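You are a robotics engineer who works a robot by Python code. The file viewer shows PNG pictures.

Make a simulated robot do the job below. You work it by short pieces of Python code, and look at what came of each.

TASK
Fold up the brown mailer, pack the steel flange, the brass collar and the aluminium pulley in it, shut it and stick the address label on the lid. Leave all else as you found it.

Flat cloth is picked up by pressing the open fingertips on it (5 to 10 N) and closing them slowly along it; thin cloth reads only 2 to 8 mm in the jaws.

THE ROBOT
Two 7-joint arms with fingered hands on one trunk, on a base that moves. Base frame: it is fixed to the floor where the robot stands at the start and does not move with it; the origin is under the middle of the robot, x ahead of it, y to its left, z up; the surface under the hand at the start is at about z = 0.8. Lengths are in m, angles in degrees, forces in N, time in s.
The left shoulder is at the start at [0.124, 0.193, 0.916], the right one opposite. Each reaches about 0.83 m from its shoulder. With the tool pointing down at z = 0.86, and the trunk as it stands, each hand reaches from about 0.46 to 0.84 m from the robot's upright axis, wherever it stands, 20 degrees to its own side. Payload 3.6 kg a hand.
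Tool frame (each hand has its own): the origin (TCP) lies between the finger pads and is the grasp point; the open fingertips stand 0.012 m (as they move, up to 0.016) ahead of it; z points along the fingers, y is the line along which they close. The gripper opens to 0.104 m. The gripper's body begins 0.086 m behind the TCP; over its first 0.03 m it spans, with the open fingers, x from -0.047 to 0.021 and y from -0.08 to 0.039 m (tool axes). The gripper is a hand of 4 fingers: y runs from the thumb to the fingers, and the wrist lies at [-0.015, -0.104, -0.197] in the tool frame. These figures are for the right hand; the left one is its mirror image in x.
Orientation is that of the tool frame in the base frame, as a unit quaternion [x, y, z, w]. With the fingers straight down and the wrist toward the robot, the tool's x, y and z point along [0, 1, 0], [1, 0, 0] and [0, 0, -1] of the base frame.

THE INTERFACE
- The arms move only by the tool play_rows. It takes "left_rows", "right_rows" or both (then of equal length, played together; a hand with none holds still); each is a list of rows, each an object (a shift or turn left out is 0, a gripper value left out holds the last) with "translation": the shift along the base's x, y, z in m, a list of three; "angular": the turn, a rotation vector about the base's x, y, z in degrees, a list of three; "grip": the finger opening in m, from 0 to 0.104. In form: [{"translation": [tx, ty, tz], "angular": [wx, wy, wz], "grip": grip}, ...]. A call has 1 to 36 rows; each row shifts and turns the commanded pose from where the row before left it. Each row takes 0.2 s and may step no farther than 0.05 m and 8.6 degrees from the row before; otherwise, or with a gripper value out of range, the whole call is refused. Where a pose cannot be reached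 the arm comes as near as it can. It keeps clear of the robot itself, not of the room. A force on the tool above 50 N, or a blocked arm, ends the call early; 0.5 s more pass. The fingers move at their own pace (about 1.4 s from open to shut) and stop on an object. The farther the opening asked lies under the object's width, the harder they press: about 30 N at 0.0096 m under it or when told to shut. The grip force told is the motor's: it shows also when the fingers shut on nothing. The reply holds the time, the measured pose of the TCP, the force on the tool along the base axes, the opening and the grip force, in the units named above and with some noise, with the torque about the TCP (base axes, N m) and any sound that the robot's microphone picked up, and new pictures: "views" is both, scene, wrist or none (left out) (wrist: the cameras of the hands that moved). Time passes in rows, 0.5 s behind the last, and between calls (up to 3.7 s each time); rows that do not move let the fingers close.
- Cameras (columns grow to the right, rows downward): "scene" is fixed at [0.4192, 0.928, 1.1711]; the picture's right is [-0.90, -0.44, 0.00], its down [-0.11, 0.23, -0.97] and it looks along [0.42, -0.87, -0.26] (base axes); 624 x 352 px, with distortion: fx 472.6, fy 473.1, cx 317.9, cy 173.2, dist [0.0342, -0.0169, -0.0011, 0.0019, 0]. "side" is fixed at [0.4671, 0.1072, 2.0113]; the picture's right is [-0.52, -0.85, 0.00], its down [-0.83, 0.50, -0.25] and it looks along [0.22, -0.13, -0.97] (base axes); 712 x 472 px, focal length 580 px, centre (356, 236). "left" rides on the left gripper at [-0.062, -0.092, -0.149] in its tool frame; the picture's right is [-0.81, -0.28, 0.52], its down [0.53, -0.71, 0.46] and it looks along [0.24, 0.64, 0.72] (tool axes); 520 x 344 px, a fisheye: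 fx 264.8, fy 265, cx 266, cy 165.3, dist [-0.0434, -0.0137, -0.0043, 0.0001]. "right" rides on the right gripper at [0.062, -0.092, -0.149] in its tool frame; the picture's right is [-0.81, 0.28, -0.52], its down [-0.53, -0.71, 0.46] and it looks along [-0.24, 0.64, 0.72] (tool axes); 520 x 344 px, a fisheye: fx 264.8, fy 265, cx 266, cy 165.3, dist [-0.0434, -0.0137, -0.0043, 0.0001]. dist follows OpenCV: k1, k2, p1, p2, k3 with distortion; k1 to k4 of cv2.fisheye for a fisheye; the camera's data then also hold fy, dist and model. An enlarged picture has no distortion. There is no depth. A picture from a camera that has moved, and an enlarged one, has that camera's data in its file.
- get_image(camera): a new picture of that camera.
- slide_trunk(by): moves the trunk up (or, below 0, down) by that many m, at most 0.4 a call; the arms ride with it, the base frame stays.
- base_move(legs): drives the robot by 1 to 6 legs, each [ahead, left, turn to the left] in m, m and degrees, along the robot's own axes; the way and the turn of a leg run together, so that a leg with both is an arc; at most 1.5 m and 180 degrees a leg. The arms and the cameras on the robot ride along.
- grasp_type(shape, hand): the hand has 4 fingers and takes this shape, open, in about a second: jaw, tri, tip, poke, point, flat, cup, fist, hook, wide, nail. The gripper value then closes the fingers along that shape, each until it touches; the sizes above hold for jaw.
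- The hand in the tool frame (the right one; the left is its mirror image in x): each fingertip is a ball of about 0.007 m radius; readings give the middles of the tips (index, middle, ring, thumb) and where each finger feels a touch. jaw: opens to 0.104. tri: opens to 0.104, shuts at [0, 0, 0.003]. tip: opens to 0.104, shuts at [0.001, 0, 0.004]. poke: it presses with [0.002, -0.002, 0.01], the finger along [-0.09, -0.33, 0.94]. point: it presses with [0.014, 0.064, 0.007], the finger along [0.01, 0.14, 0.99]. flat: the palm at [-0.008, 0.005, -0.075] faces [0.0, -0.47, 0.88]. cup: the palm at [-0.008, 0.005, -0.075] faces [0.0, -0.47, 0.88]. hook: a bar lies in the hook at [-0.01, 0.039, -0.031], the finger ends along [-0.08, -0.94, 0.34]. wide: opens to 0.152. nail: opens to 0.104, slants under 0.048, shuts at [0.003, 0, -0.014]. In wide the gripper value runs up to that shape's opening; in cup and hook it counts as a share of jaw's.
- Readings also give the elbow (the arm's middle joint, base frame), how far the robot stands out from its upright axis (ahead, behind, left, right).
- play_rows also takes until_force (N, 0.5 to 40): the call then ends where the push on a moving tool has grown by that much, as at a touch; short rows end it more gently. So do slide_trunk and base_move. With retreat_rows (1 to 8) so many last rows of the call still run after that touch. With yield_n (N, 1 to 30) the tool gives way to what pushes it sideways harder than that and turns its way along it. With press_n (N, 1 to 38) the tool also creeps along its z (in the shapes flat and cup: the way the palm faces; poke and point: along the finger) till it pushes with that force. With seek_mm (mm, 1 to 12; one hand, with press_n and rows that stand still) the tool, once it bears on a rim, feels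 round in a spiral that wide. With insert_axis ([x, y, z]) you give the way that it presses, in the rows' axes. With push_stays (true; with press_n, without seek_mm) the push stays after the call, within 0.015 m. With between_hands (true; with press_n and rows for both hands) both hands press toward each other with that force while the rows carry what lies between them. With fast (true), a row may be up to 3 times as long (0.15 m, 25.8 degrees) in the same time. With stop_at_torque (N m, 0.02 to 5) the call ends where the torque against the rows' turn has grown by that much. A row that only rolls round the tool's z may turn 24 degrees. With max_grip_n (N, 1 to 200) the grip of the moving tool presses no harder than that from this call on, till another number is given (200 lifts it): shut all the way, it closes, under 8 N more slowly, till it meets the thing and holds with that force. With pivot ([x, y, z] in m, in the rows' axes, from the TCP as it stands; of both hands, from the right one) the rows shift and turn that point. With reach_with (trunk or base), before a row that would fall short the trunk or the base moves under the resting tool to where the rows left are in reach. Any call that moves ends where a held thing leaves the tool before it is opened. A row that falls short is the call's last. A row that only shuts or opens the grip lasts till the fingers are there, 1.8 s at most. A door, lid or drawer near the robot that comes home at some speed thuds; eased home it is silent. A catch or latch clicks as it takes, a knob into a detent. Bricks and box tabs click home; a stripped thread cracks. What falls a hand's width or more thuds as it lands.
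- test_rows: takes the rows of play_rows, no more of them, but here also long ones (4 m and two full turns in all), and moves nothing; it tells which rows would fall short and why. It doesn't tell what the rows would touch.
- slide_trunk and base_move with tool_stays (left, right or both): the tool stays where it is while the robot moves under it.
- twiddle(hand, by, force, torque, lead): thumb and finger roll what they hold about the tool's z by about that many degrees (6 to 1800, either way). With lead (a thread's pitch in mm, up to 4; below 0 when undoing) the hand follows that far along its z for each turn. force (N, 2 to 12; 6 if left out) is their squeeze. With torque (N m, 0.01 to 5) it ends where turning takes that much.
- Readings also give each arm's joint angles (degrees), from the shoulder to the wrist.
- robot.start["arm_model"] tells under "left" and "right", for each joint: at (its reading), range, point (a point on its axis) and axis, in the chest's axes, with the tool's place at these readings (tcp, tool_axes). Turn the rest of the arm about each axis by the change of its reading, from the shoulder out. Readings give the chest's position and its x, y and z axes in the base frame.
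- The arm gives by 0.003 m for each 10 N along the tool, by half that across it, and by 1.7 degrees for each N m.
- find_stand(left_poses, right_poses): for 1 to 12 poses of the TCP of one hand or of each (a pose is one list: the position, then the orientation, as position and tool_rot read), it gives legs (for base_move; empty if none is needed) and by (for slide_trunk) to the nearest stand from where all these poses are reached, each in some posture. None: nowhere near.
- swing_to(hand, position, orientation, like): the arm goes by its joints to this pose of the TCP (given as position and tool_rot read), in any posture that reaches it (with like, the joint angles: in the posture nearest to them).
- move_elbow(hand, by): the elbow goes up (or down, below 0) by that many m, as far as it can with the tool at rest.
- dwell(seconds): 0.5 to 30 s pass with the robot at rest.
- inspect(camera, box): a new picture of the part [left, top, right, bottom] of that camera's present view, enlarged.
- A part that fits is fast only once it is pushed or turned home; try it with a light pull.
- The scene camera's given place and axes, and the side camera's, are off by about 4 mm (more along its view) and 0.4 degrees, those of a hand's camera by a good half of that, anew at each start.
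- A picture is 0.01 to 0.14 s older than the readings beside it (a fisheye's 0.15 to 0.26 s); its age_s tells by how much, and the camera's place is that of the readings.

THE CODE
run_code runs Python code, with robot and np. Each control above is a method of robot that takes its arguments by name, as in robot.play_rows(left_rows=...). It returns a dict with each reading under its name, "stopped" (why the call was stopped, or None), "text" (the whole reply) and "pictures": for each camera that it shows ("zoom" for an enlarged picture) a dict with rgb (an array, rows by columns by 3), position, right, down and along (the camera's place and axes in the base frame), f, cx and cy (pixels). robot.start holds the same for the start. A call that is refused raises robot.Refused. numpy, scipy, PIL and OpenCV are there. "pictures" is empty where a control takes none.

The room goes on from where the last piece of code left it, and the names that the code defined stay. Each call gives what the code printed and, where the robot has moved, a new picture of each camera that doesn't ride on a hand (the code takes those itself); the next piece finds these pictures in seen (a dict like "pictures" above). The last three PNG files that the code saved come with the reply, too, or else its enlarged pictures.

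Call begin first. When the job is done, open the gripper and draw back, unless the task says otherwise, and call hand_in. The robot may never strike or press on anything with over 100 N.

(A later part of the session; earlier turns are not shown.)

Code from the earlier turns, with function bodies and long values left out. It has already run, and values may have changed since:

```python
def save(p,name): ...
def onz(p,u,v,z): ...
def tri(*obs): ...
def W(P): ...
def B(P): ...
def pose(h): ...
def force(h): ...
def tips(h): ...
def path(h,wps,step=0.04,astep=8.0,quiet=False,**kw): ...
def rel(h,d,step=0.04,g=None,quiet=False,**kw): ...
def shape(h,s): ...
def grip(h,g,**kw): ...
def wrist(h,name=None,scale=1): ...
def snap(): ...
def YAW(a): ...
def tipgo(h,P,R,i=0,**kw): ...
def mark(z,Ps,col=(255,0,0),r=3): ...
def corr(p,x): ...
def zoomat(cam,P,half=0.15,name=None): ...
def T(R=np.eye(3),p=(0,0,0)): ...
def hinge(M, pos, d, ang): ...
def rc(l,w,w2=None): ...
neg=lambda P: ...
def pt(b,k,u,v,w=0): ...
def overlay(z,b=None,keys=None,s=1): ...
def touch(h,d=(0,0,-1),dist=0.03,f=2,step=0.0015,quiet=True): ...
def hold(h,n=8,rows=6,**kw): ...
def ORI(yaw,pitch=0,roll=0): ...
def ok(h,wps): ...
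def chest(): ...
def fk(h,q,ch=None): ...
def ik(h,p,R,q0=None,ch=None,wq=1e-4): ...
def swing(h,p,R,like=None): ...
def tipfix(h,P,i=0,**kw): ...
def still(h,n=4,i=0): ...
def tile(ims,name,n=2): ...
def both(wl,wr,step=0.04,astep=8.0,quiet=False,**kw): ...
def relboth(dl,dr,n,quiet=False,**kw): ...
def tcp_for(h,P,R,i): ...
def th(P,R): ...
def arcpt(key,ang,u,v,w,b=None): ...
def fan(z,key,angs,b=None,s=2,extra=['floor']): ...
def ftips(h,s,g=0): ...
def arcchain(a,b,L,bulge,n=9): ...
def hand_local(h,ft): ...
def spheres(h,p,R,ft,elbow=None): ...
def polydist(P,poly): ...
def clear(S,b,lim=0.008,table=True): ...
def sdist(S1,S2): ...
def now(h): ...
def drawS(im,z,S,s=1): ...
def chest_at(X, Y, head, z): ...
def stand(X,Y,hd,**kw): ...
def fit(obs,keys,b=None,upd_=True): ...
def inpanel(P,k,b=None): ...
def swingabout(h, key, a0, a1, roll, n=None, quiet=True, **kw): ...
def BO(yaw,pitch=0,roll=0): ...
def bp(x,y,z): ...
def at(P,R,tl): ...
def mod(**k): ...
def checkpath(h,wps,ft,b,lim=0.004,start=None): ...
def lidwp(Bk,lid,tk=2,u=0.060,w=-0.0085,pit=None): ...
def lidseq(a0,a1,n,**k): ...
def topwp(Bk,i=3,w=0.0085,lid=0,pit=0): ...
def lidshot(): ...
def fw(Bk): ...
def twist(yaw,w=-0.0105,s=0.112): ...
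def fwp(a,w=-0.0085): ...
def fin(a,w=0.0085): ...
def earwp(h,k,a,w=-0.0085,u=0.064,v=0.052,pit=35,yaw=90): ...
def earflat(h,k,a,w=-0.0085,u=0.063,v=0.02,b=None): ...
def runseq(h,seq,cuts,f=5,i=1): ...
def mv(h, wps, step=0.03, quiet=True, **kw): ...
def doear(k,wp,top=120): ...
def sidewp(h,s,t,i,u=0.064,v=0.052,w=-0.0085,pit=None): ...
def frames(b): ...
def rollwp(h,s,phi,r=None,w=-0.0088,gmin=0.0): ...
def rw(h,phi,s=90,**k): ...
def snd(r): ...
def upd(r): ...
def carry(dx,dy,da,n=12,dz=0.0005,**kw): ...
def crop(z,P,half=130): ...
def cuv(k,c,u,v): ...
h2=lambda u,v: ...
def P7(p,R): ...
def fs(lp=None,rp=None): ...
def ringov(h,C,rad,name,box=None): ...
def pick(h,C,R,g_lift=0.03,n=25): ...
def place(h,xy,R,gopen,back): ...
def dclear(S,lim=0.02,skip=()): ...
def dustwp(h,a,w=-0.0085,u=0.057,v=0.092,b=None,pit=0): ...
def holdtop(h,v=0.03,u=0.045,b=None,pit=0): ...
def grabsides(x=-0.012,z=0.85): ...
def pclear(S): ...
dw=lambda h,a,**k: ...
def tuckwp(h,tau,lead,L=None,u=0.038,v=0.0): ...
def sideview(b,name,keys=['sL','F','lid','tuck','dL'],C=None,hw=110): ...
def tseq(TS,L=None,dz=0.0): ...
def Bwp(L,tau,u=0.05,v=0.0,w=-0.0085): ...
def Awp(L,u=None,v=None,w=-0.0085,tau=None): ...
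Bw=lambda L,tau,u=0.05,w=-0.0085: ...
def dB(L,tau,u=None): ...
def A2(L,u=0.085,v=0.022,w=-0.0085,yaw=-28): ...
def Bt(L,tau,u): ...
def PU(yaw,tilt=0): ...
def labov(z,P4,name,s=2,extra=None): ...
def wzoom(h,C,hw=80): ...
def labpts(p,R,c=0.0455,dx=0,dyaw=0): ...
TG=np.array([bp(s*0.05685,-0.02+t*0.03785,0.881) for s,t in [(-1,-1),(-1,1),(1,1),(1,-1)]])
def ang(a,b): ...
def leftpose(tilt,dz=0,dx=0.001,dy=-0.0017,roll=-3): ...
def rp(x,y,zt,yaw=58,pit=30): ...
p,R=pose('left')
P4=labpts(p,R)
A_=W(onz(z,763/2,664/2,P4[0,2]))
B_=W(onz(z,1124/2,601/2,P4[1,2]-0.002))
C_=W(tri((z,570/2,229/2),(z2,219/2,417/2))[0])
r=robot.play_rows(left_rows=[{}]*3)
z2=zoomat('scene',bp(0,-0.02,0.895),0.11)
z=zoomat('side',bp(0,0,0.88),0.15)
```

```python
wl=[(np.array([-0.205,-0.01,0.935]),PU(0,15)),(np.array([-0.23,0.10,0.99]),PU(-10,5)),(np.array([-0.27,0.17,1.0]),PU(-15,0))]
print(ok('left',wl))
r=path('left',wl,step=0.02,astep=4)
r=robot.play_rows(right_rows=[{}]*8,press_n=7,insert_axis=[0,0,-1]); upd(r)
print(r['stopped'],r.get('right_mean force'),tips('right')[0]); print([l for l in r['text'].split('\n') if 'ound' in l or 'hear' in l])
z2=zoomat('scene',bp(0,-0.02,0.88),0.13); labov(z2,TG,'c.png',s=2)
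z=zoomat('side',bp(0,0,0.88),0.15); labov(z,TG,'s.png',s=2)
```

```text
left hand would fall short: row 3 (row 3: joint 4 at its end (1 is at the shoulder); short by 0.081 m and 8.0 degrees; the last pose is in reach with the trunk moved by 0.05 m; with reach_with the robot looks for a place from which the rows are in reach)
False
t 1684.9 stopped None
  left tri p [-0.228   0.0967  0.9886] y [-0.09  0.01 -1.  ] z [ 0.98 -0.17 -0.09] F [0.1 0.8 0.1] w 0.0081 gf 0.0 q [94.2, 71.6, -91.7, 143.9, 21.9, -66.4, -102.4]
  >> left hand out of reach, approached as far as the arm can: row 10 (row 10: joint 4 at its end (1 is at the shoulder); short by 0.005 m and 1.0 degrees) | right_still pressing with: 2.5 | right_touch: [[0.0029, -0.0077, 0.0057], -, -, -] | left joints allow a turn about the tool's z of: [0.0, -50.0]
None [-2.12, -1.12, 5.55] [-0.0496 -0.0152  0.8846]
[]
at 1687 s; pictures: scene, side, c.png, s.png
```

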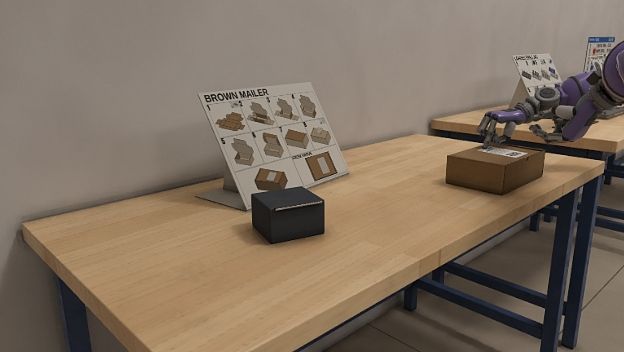

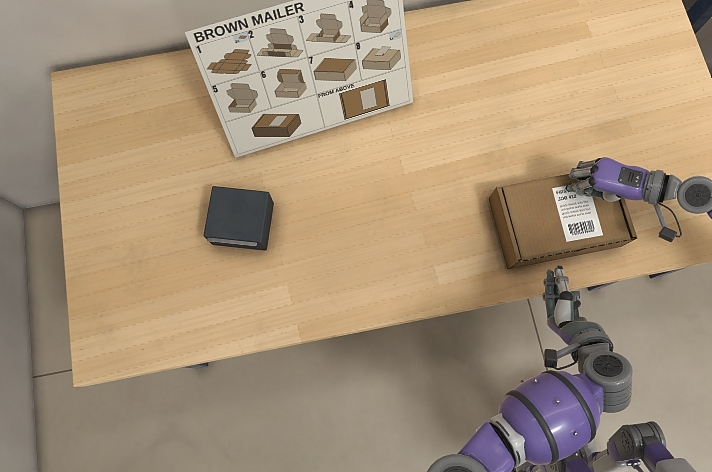

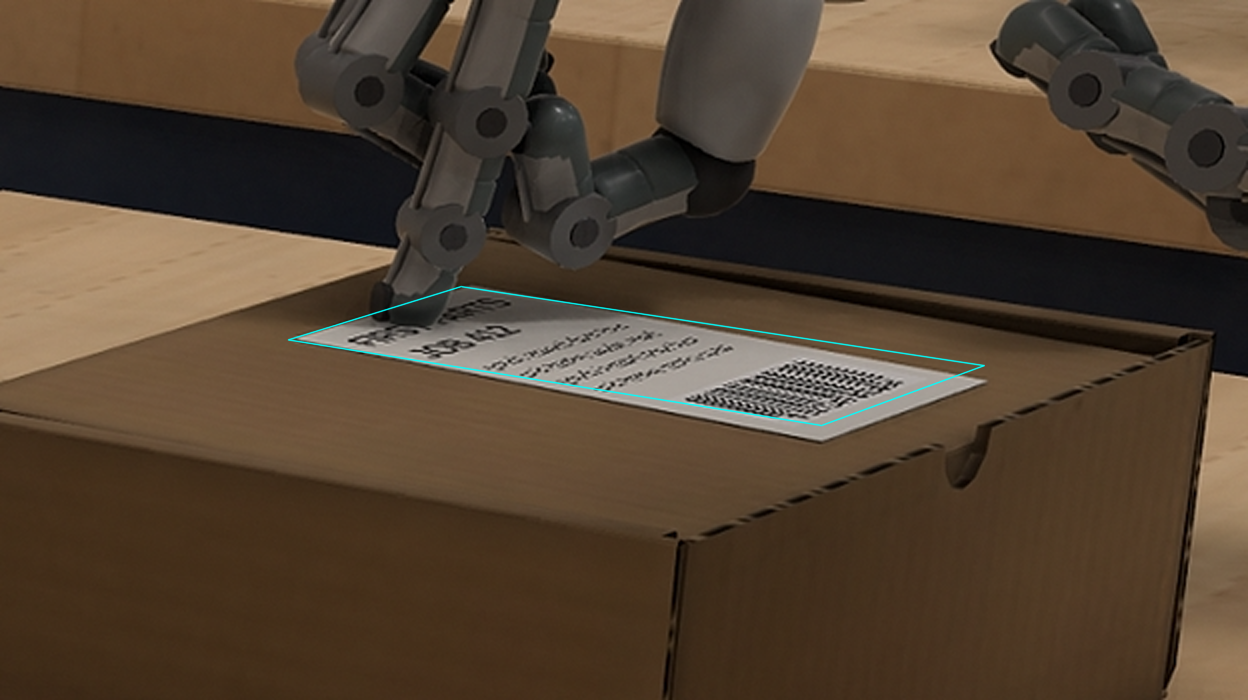

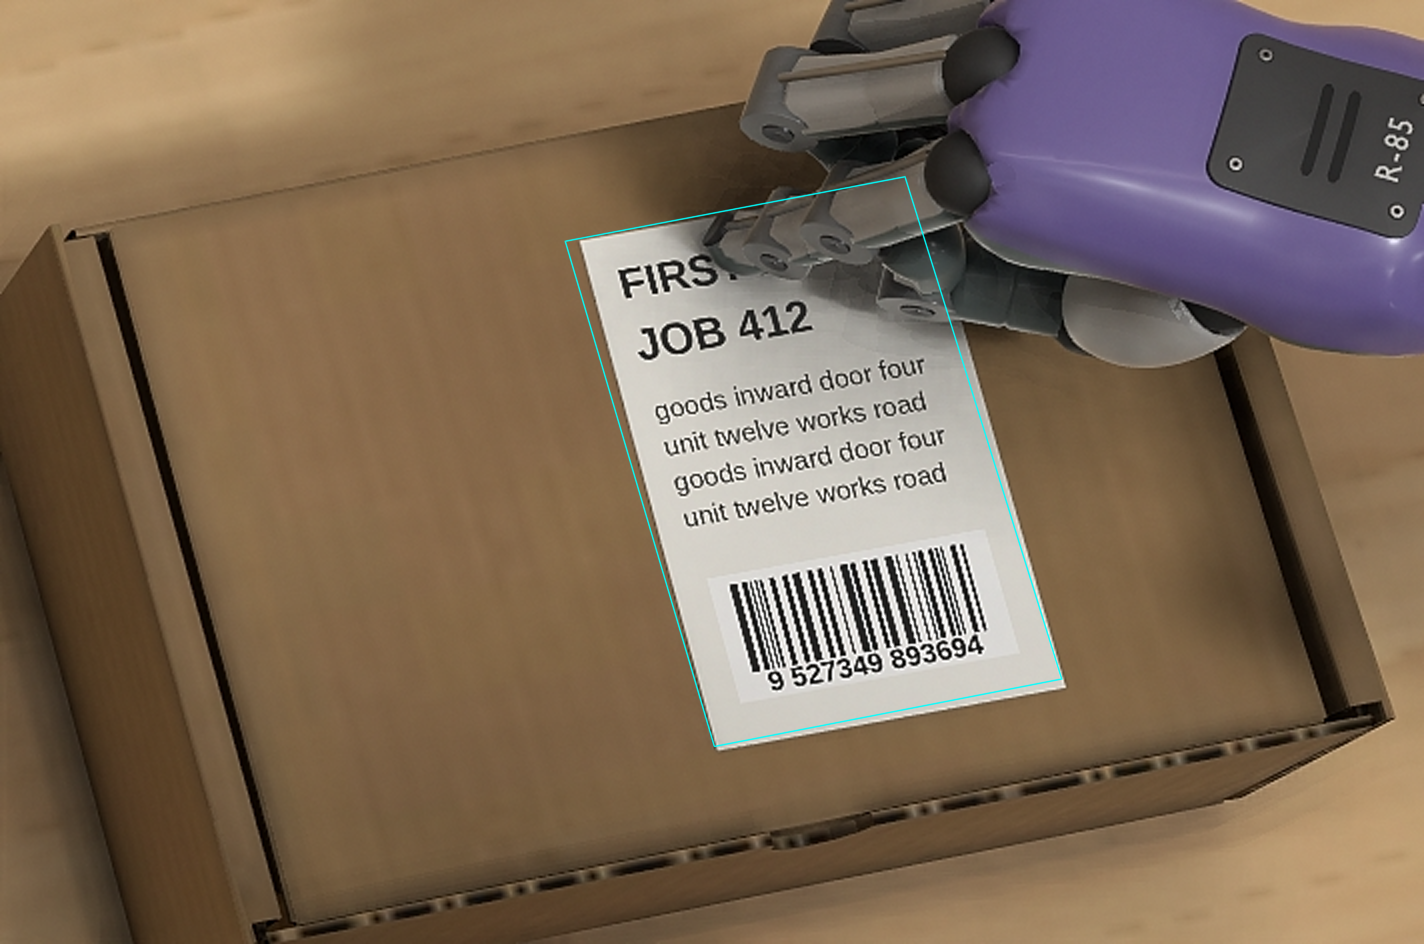

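```python
r=rel('right',(0,0,0.012),step=0.004,quiet=True)
wl=[(np.array([-0.17,0.12,1.01]),PU(-10,5)),(np.array([-0.13,0.26,1.02]),PU(-12,5))]
if ok('left',wl): r=path('left',wl,step=0.03,astep=4)
def presspt(x,y,f=6):
    r=path('right',[rp(x,y,0.897)],step=0.015,quiet=True)
    r=path('right',[rp(x,y,0.890)],step=0.004,quiet=True)
    r=touch('right',(0,0,-1),dist=0.016,f=f,step=0.0015,quiet=True)
    r=robot.play_rows(right_rows=[{}]*4); upd(r)
    print((round(x,3),round(y,3)),r.get('right_mean force'),tips('right')[0],r.get('right_touch'))
    p_,R_=pose('right')
    r=path('right',[(np.array([p_[0],p_[1],0.900]),R_)],step=0.005,quiet=True)
for x,y in [(0.018,0),(0,0)]:
    presspt(x,-0.0235+y)
z2=zoomat('scene',bp(0,-0.02,0.88),0.15); labov(z2,TG,'c.png',s=2)
z=zoomat('side',bp(0,0,0.88),0.15); labov(z,TG,'s.png',s=1)
```

```text
every row is in reach
t 1690.2 stopped None
  left tri p [-0.1287  0.2621  1.0215] y [-0.09  0.02 -1.  ] z [ 0.97 -0.21 -0.09] F [-0.2 -0.2  0.5] w 0.0081 gf 0.0 q [101.2, 84.0, -86.6, 112.3, 63.5, -36.1, -151.2]
  >> left joints allow a turn about the tool's z of: [150.0, -20.0]
(0.018, -0.024) [-0.1, -0.33, 1.29] [-0.0766 -0.0142  0.8854] [[0.0011, -0.0001, 0.0086], None, None, None]
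(0, -0.024) [-0.15, 0.56, 2.03] [-0.0972 -0.0171  0.8849] [[0.0023, -0.0028, 0.0076], None, None, None]
at 1702 s; pictures: scene, side, c.png, s.png
```

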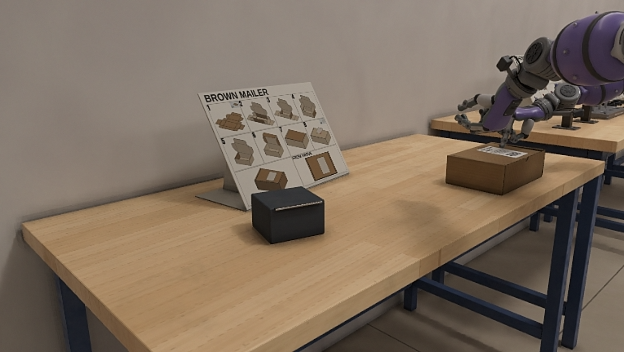

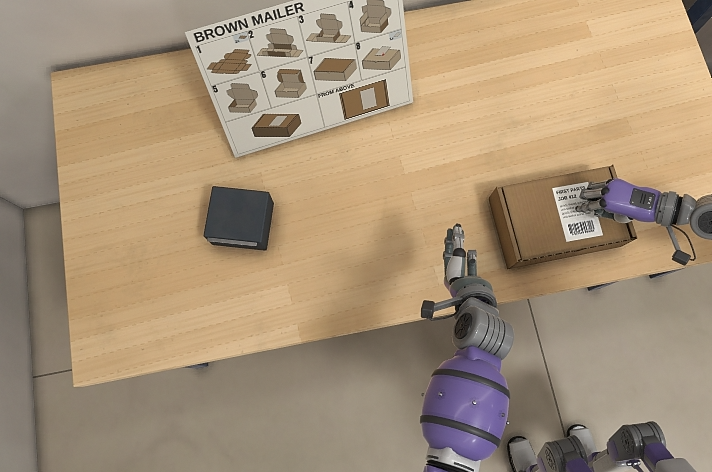

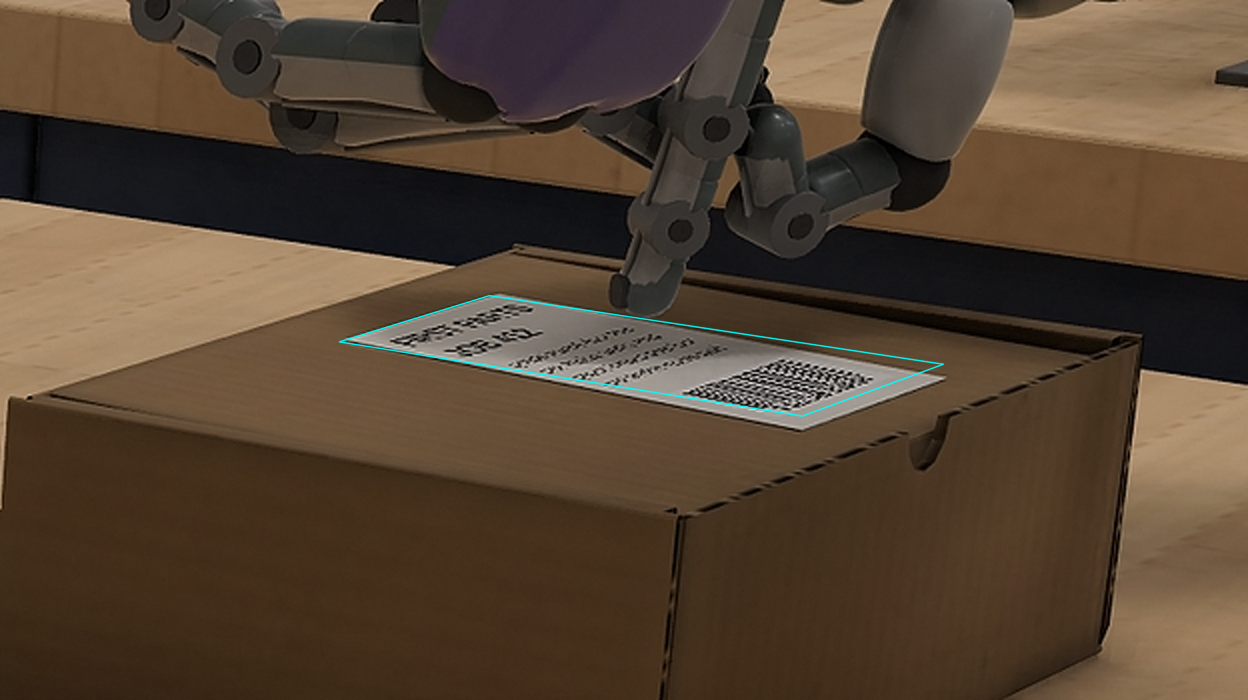

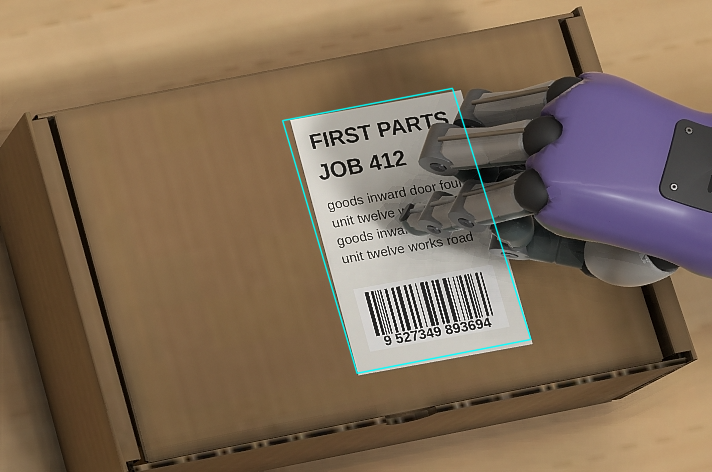

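```python
def presspt(x,y,f=7,yaw=50,pit=22):
    zs=0.8805-0.0045*(0.078-x)/0.155+0.007
    r=path('right',[rp(x,y,zs+0.011,yaw,pit)],step=0.015,astep=4,quiet=True)
    r=path('right',[rp(x,y,zs+0.002,yaw,pit)],step=0.004,quiet=True)
    r=touch('right',(0,0,-1),dist=0.010,f=2.5,step=0.0015,quiet=True)
    r=robot.play_rows(right_rows=[{}]*10,press_n=f); upd(r)
    t_=tips('right')[0]
    print((round(x,3),round(y,3)),r['stopped'],force('right').round(1),t_,r.get('right_touch'))
    p_,R_=pose('right')
    r=path('right',[(np.array([p_[0],p_[1],0.900]),R_)],step=0.005,quiet=True)
pts=[(0,0),(0.045,0.026),(0.045,0),(0.045,-0.026),(0.015,-0.026),(0.015,0.026)]
print(ok('right',[rp(x,-0.025+y,0.89,50,22) for x,y in pts+[(-0.046,0.026),(-0.046,-0.026)]]))
for x,y in pts[:3]:
    presspt(x-0.001,-0.025+y)
z2=zoomat('scene',bp(0,-0.02,0.88),0.15); labov(z2,TG,'c.png',s=2)
z=zoomat('side',bp(0,0,0.88),0.15); labov(z,TG,'s.png',s=1)
```

```text
every row is in reach
True
(-0.001, -0.025) None [-1.7 -0.9  5.8] [-0.0976 -0.0206  0.8843] [[0.0049, 0.0019, 0.0089], None, None, None]
(0.044, 0.001) None [-2.  -1.3  6.9] [-0.0532  0.0042  0.8862] [[0.0059, 0.0029, 0.0105], None, None, None]
(0.044, -0.025) None [-0.9 -1.1  7.5] [-0.0525 -0.0219  0.8872] [[0.0038, 0.0027, 0.0096], None, None, None]
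at 1722 s; pictures: scene, side, c.png, s.png
```

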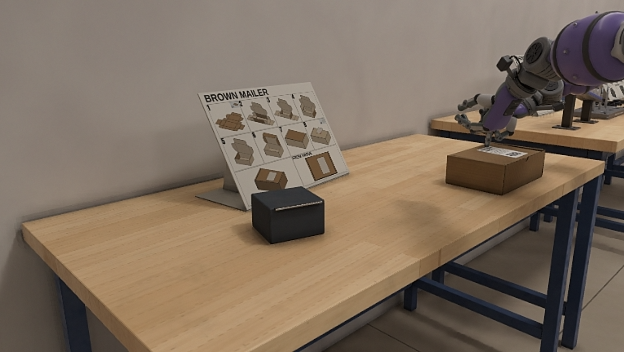

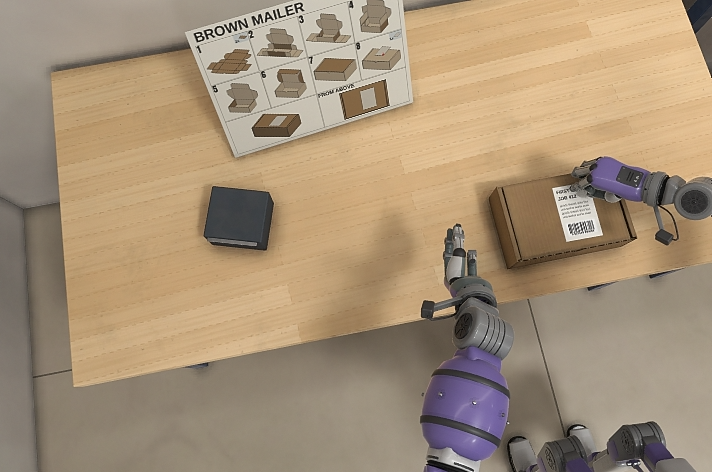

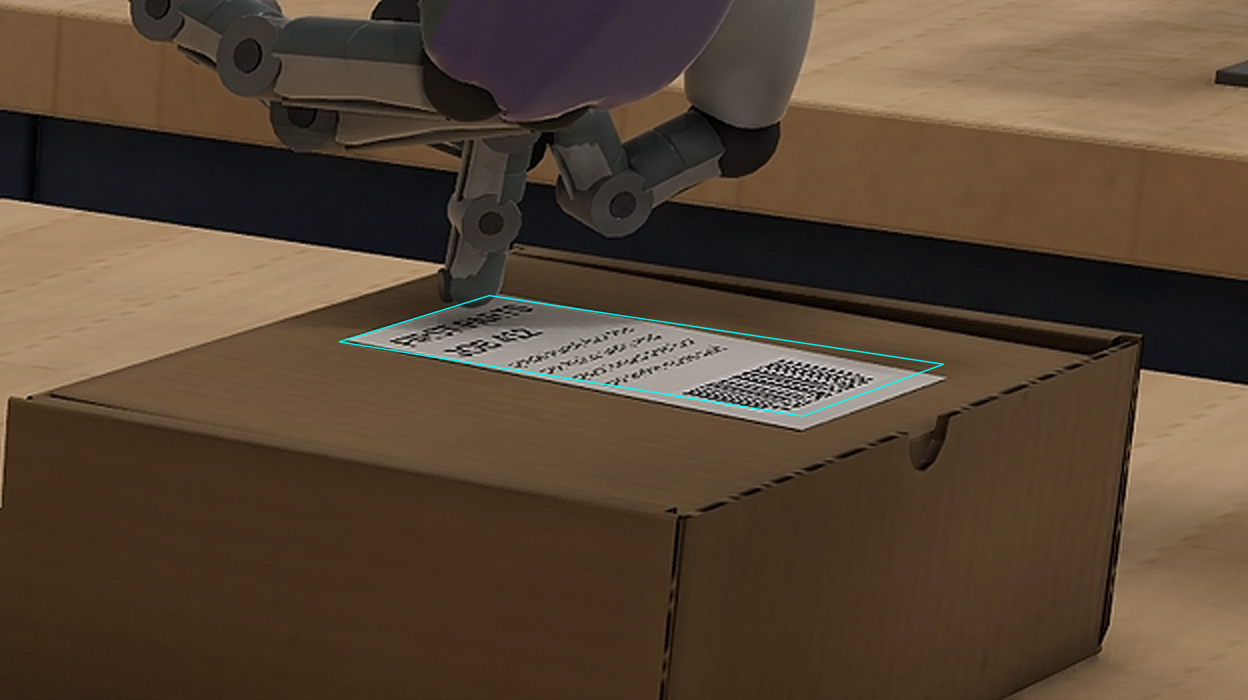

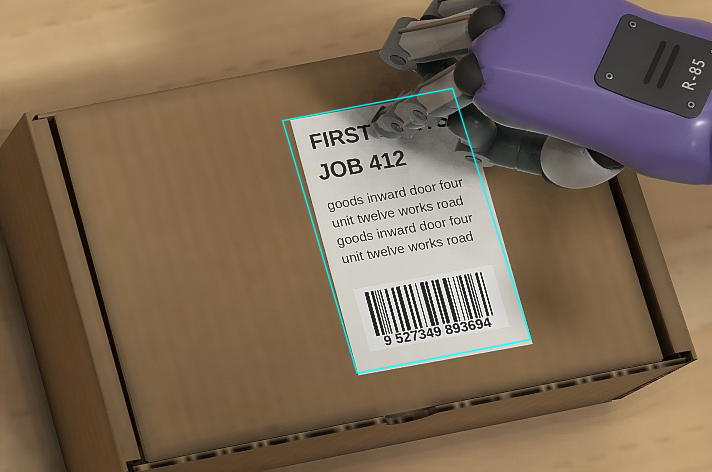

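```python
for x,y in [(0.045,-0.026),(0.016,-0.026),(0.016,0),(0.016,0.026),(-0.016,0.026),(-0.016,0),(-0.016,-0.026),(-0.045,-0.026),(-0.045,0),(-0.045,0.026)]:
    presspt(x-0.001,-0.022+y)
z2=zoomat('scene',bp(0,-0.02,0.88),0.15); labov(z2,TG,'c.png',s=2)
z=zoomat('side',bp(0,0,0.88),0.15); labov(z,TG,'s.png',s=1)
```

```text
(0.044, -0.048) None [-1.3 -0.2  7.6] [-0.0516 -0.0415  0.8862] [[0.0061, 0.0038, 0.0112], None, None, None]
(0.015, -0.048) None [-2.4 -1.5  6.3] [-0.0808 -0.0436  0.8864] [[0.005, 0.0041, 0.0104], None, None, None]
(0.015, -0.022) None [-1.5 -0.7  7.5] [-0.0802 -0.0152  0.8841] [[0.0042, 0.0029, 0.0094], None, None, None]
(0.015, 0.004) None [-0.3 -0.6  6.2] [-0.0829  0.0074  0.8851] [[0.005, 0.0035, 0.011], None, None, None]
(-0.017, 0.004) None [0.  0.5 6.9] [-0.1142  0.0095  0.8839] [[0.0037, 0.0024, 0.0096], None, None, None]
(-0.017, -0.022) None [-2.2 -1.2  5.7] [-0.1126 -0.016   0.8832] [[0.0036, 0.005, 0.0107], None, None, None]
(-0.017, -0.048) None [-1.2 -0.7  5.5] [-0.1149 -0.0433  0.8839] [[0.0045, 0.002, 0.0091], None, None, None]
(-0.046, -0.048) None [-0.9 -0.7  6.9] [-0.1427 -0.043   0.884 ] [[0.0039, 0.0028, 0.0114], None, None, None]
(-0.046, -0.022) None [-0.8  0.9  5.8] [-0.1404 -0.0185  0.8826] [[0.0036, 0.0032, 0.0084], None, None, None]
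(-0.046, 0.004) None [0.2 0.6 5.7] [-0.1416  0.0101  0.8845] [[0.0054, 0.0023, 0.0107], None, None, None]
at 1787 s; pictures: scene, side, c.png, s.png
```

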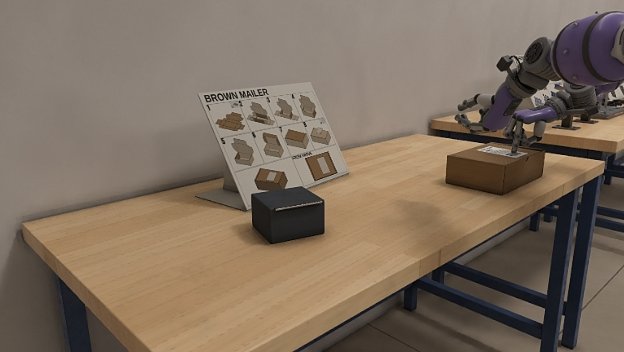

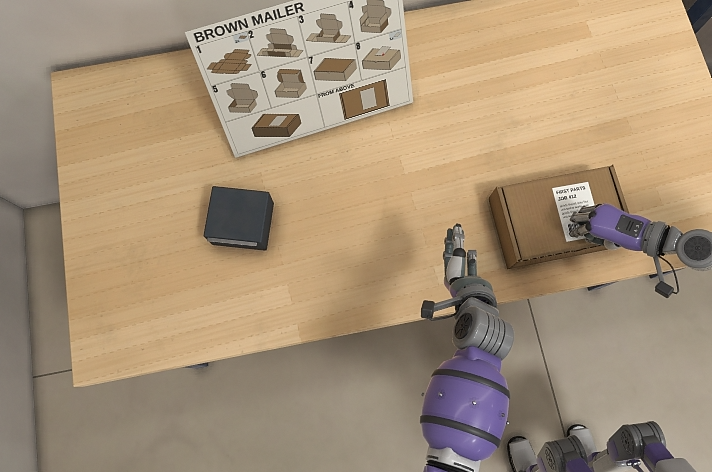

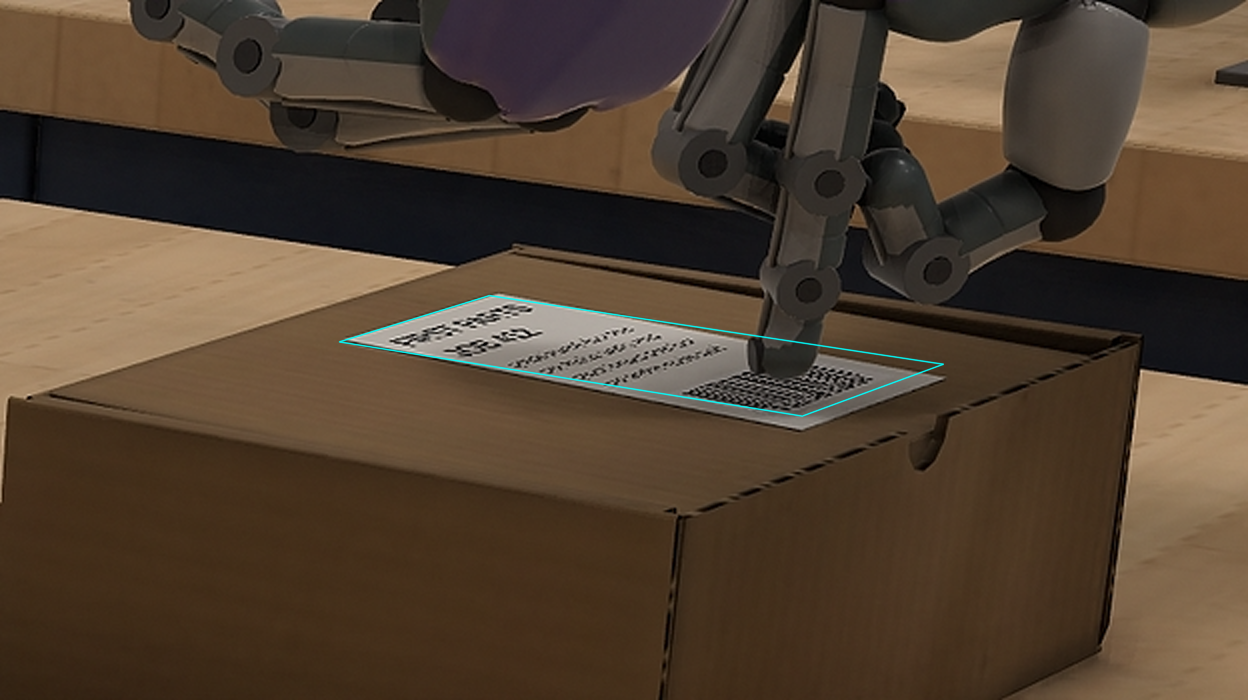

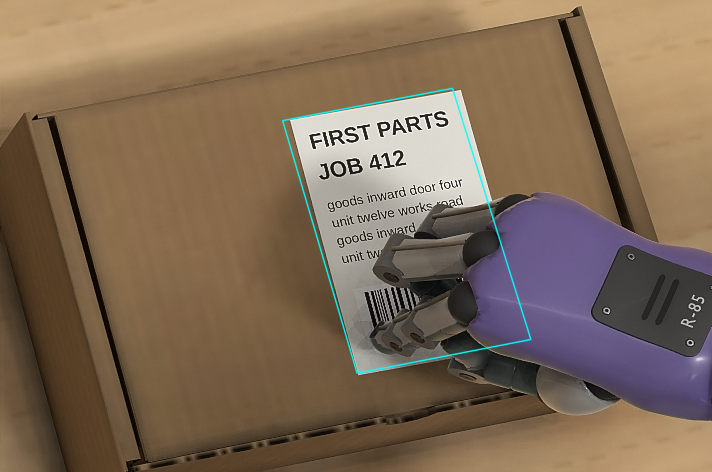

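```python
r=path('right',[rp(0.0,-0.026,0.897,50,22)],step=0.015,quiet=True)
za=zoomat('side',bp(0,0,0.88),0.15)
r=path('right',[rp(0.0,-0.026,0.888,50,22)],step=0.004,quiet=True)
r=touch('right',(0,0,-1),dist=0.008,f=1.8,step=0.001,quiet=True)
d=(B(np.array([0,0.0012,0.0]))-B(np.zeros(3)))
r=robot.play_rows(right_rows=[{}]*3+[{'translation':list(map(float,d))}]*8,press_n=1.8); upd(r)
print(r['stopped'],force('right').round(1),tips('right')[0],r.get('right_touch'))
p_,R_=pose('right')
r=path('right',[(np.array([p_[0],p_[1],0.900]),R_)],step=0.005,quiet=True)
r=path('right',[rp(0.0,-0.026,0.897,50,22)],step=0.015,quiet=True)
zb=zoomat('side',bp(0,0,0.88),0.15)
from PIL import Image
A=za['rgb'].astype(float);Bq=zb['rgb'].astype(float)
Image.fromarray(np.clip(128+2*(Bq-A),0,255).astype(np.uint8)).resize((1424,944)).save('d.png')
labov(zb,TG,'s.png',s=1)
```

```text
None [ 0.3 -0.2  1.7] [-0.1003 -0.0106  0.8853] [[0.004, -0.0007, 0.0104], None, None, None]
at 1795 s; pictures: scene, side, d.png, s.png
```

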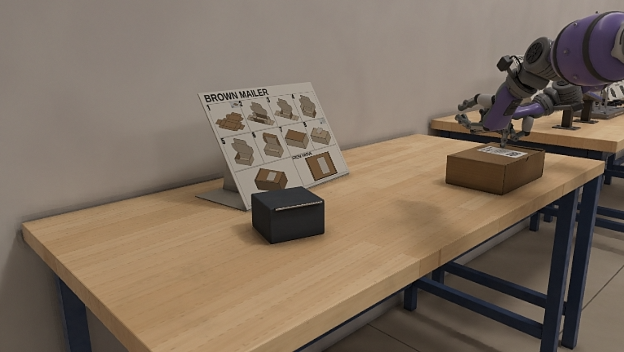

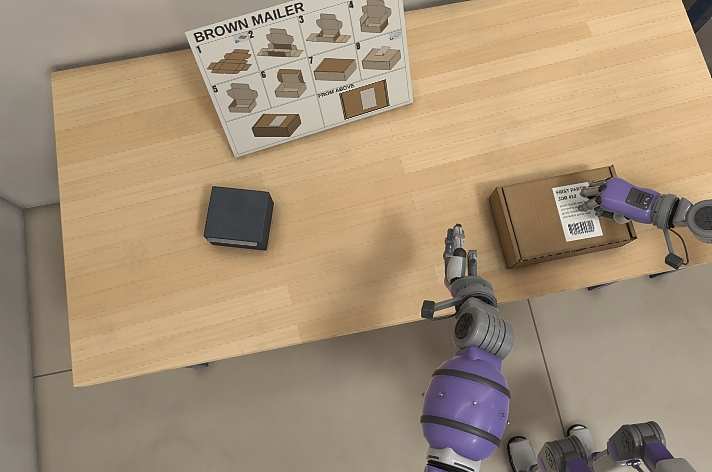

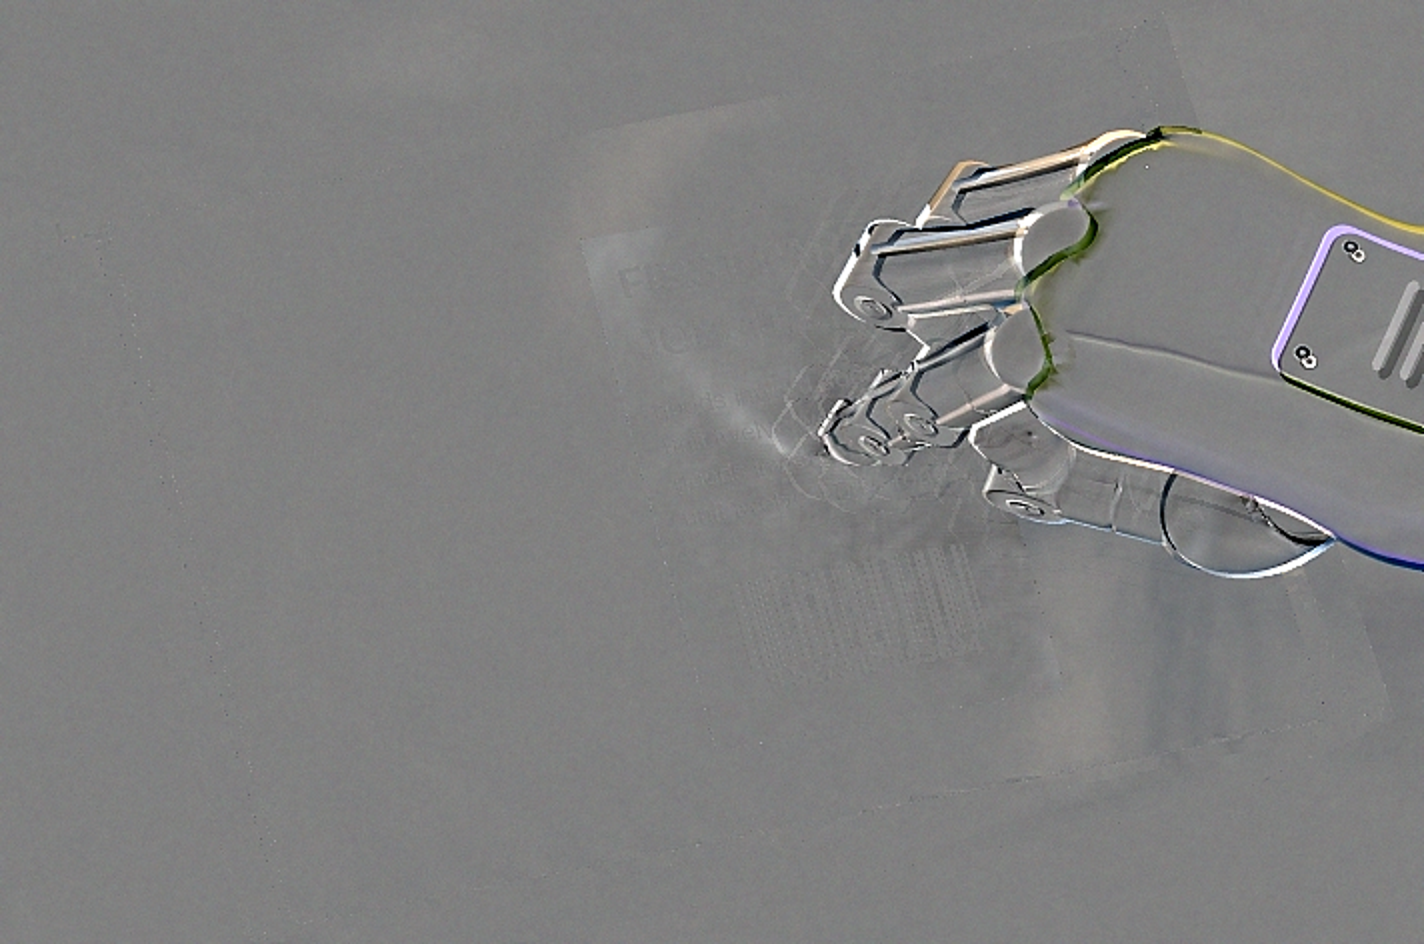

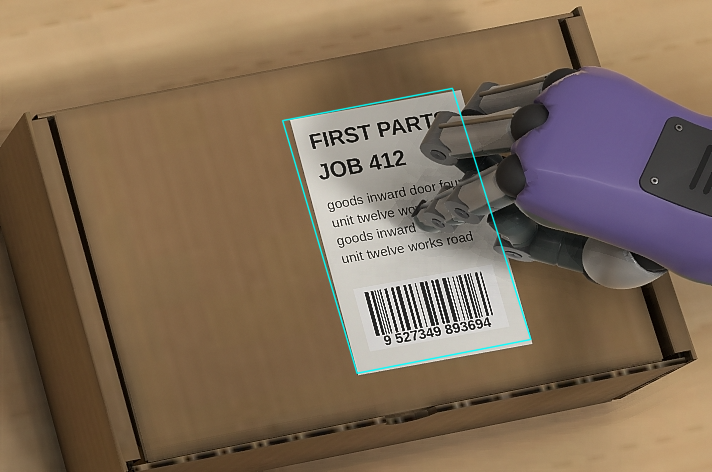

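```python
presspt(0.001,-0.0225,f=11)
wr=[rp(0.0,-0.03,0.94,50,25),rp(-0.03,-0.17,0.98,45,33),(np.array([-0.22,-0.30,0.99]),BO(35,42))]
if ok('right',wr): r=path('right',wr,step=0.03,astep=6)
z2=zoomat('scene',bp(0,0,0.85),0.16); labov(z2,TG,'c.png',s=2)
z=zoomat('side',bp(0,0,0.87),0.17); labov(z,TG,'s.png',s=2)
wrist('right','r.png',2)
```

```text
(0.001, -0.022) None [-2.6  0.5 10.8] [-0.0953 -0.0163  0.8839] [[0.0046, 0.0033, 0.0102], None, None, None]
every row is in reach
t 1804.3 stopped None
  right poke p [-0.2193 -0.3002  0.9901] y [0.6  0.43 0.67] z [ 0.54  0.39 -0.74] F [-0.  -0.2 -0.4] w 0.0 gf 0.1 q [73.5, 85.2, -75.3, 126.6, -63.5, -11.6, 136.3]
  >> right joints allow a turn about the tool's z of: [140.0, 0.0]
at 1804 s; pictures: scene, side, c.png, s.png, r.png
```

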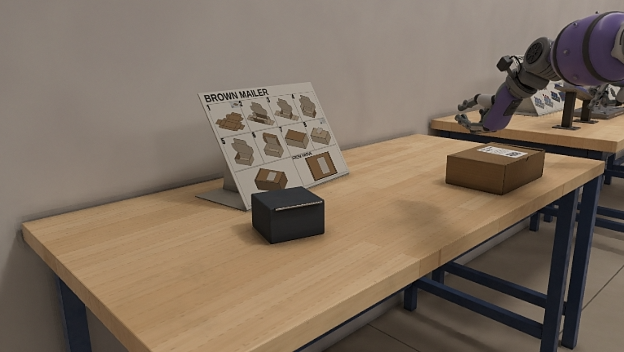

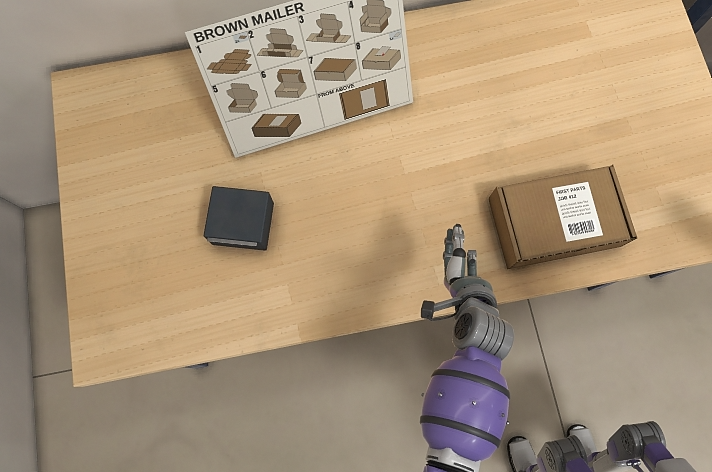

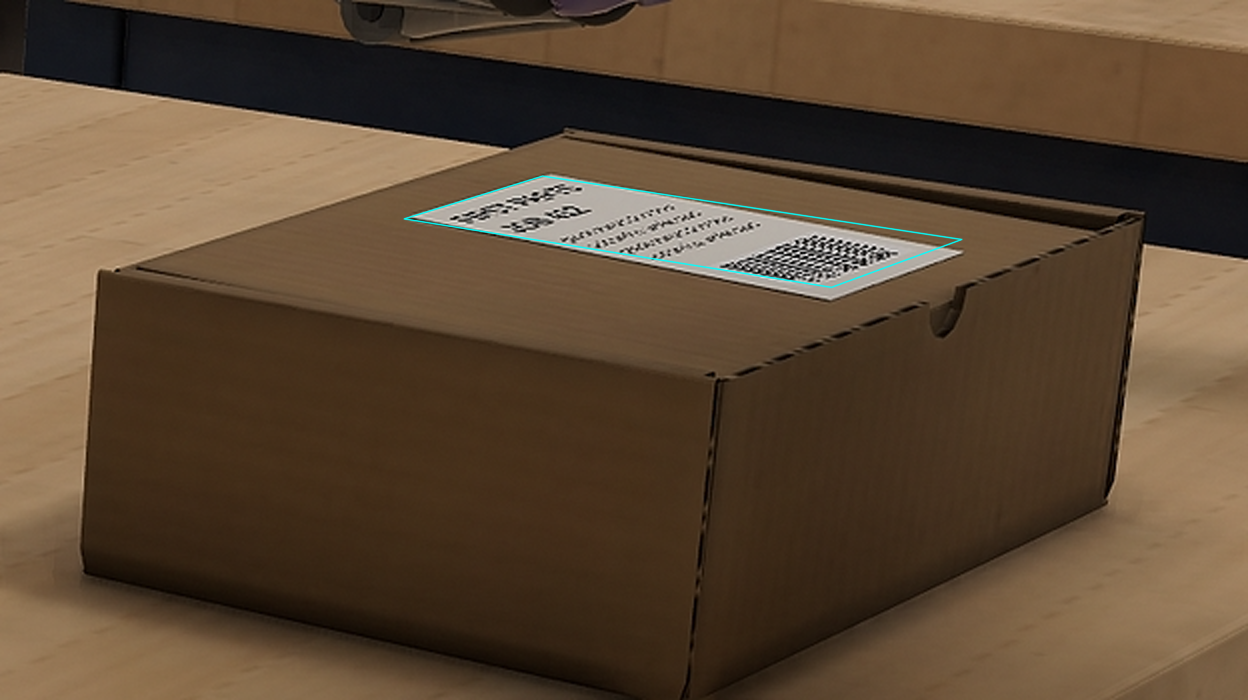

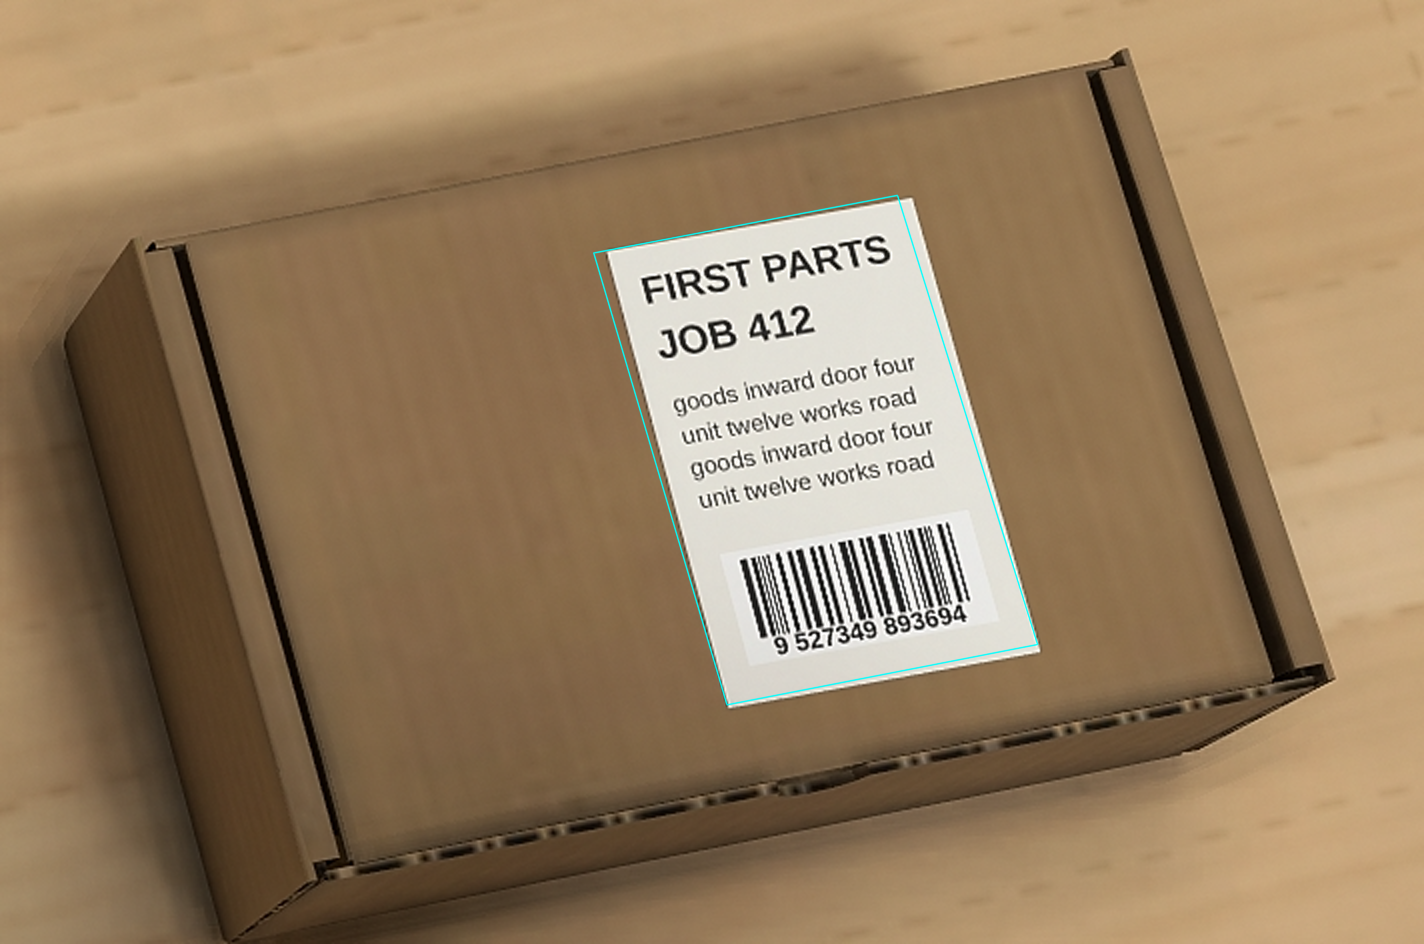

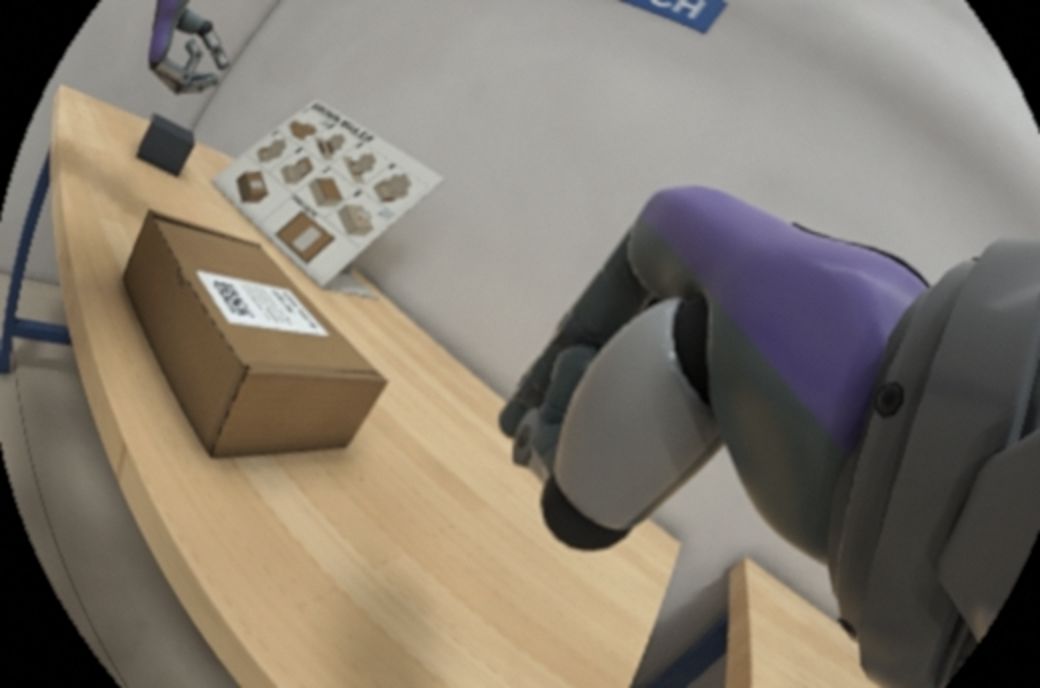

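```python
wl=[(np.array([-0.15,0.33,1.06]),PU(-3,5)),(np.array([-0.22,0.42,1.08]),PU(12,5))]
if ok('left',wl): r=path('left',wl,step=0.03,astep=4)
else:
    wl=[(np.array([-0.14,0.30,1.10]),PU(-10,5))]
    if ok('left',wl): r=path('left',wl,step=0.03,astep=4)
wr=[(np.array([-0.24,-0.34,1.03]),BO(30,42))]
if ok('right',wr): r=path('right',wr,step=0.03,astep=6)
for h in ['left','right']:
    r=robot.grasp_type(shape='jaw',hand=h); upd(r)
r=robot.play_rows(left_rows=[{'grip':0.09},{}],right_rows=[{'grip':0.09},{}]); upd(r)
print(r['stopped'],r['left_grip_width'],r['right_grip_width'],pose('left')[0],pose('right')[0])
r=robot.dwell(seconds=15); upd(r)
s0=robot.start['pictures']; 
s1=robot.get_image(camera='side')['pictures']['side']['rgb']; c1=robot.get_image(camera='scene')['pictures']['scene']['rgb']
Image.fromarray(np.hstack([s0['side']['rgb'],s1]).astype(np.uint8)).save('cmp_side.png')
Image.fromarray(np.hstack([s0['scene']['rgb'],c1]).astype(np.uint8)).save('cmp_scene.png')
z2=zoomat('scene',bp(0,0,0.85),0.16); save(z2,'c.png')
```

```text
every row is in reach
t 1806.1 stopped None
  left tri p [-0.2213  0.4205  1.0785] y [-0.09 -0.02 -1.  ] z [ 0.98  0.2  -0.09] F [-0.3 -0.  -0.2] w 0.0081 gf 0.1 q [103.6, 105.0, -80.6, 117.1, 66.2, -44.5, -144.4]
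  >> left joints allow a turn about the tool's z of: [110.0, -110.0]
every row is in reach
t 1807.1 stopped None
  right poke p [-0.2383 -0.3389  1.0328] y [0.64 0.38 0.67] z [ 0.57  0.34 -0.74] F [-0.  -0.2  1.3] w 0.0 gf 0.1 q [81.4, 96.4, -78.2, 133.0, -52.8, -11.2, 132.3]
  >> right joints allow a turn about the tool's z of: [30.0, 0.0]
None 0.0902 0.0902 [-0.2197  0.4201  1.0797] [-0.2386 -0.3389  1.033 ]
at 1825 s; pictures: scene, side, cmp_side.png, cmp_scene.png, c.png
```

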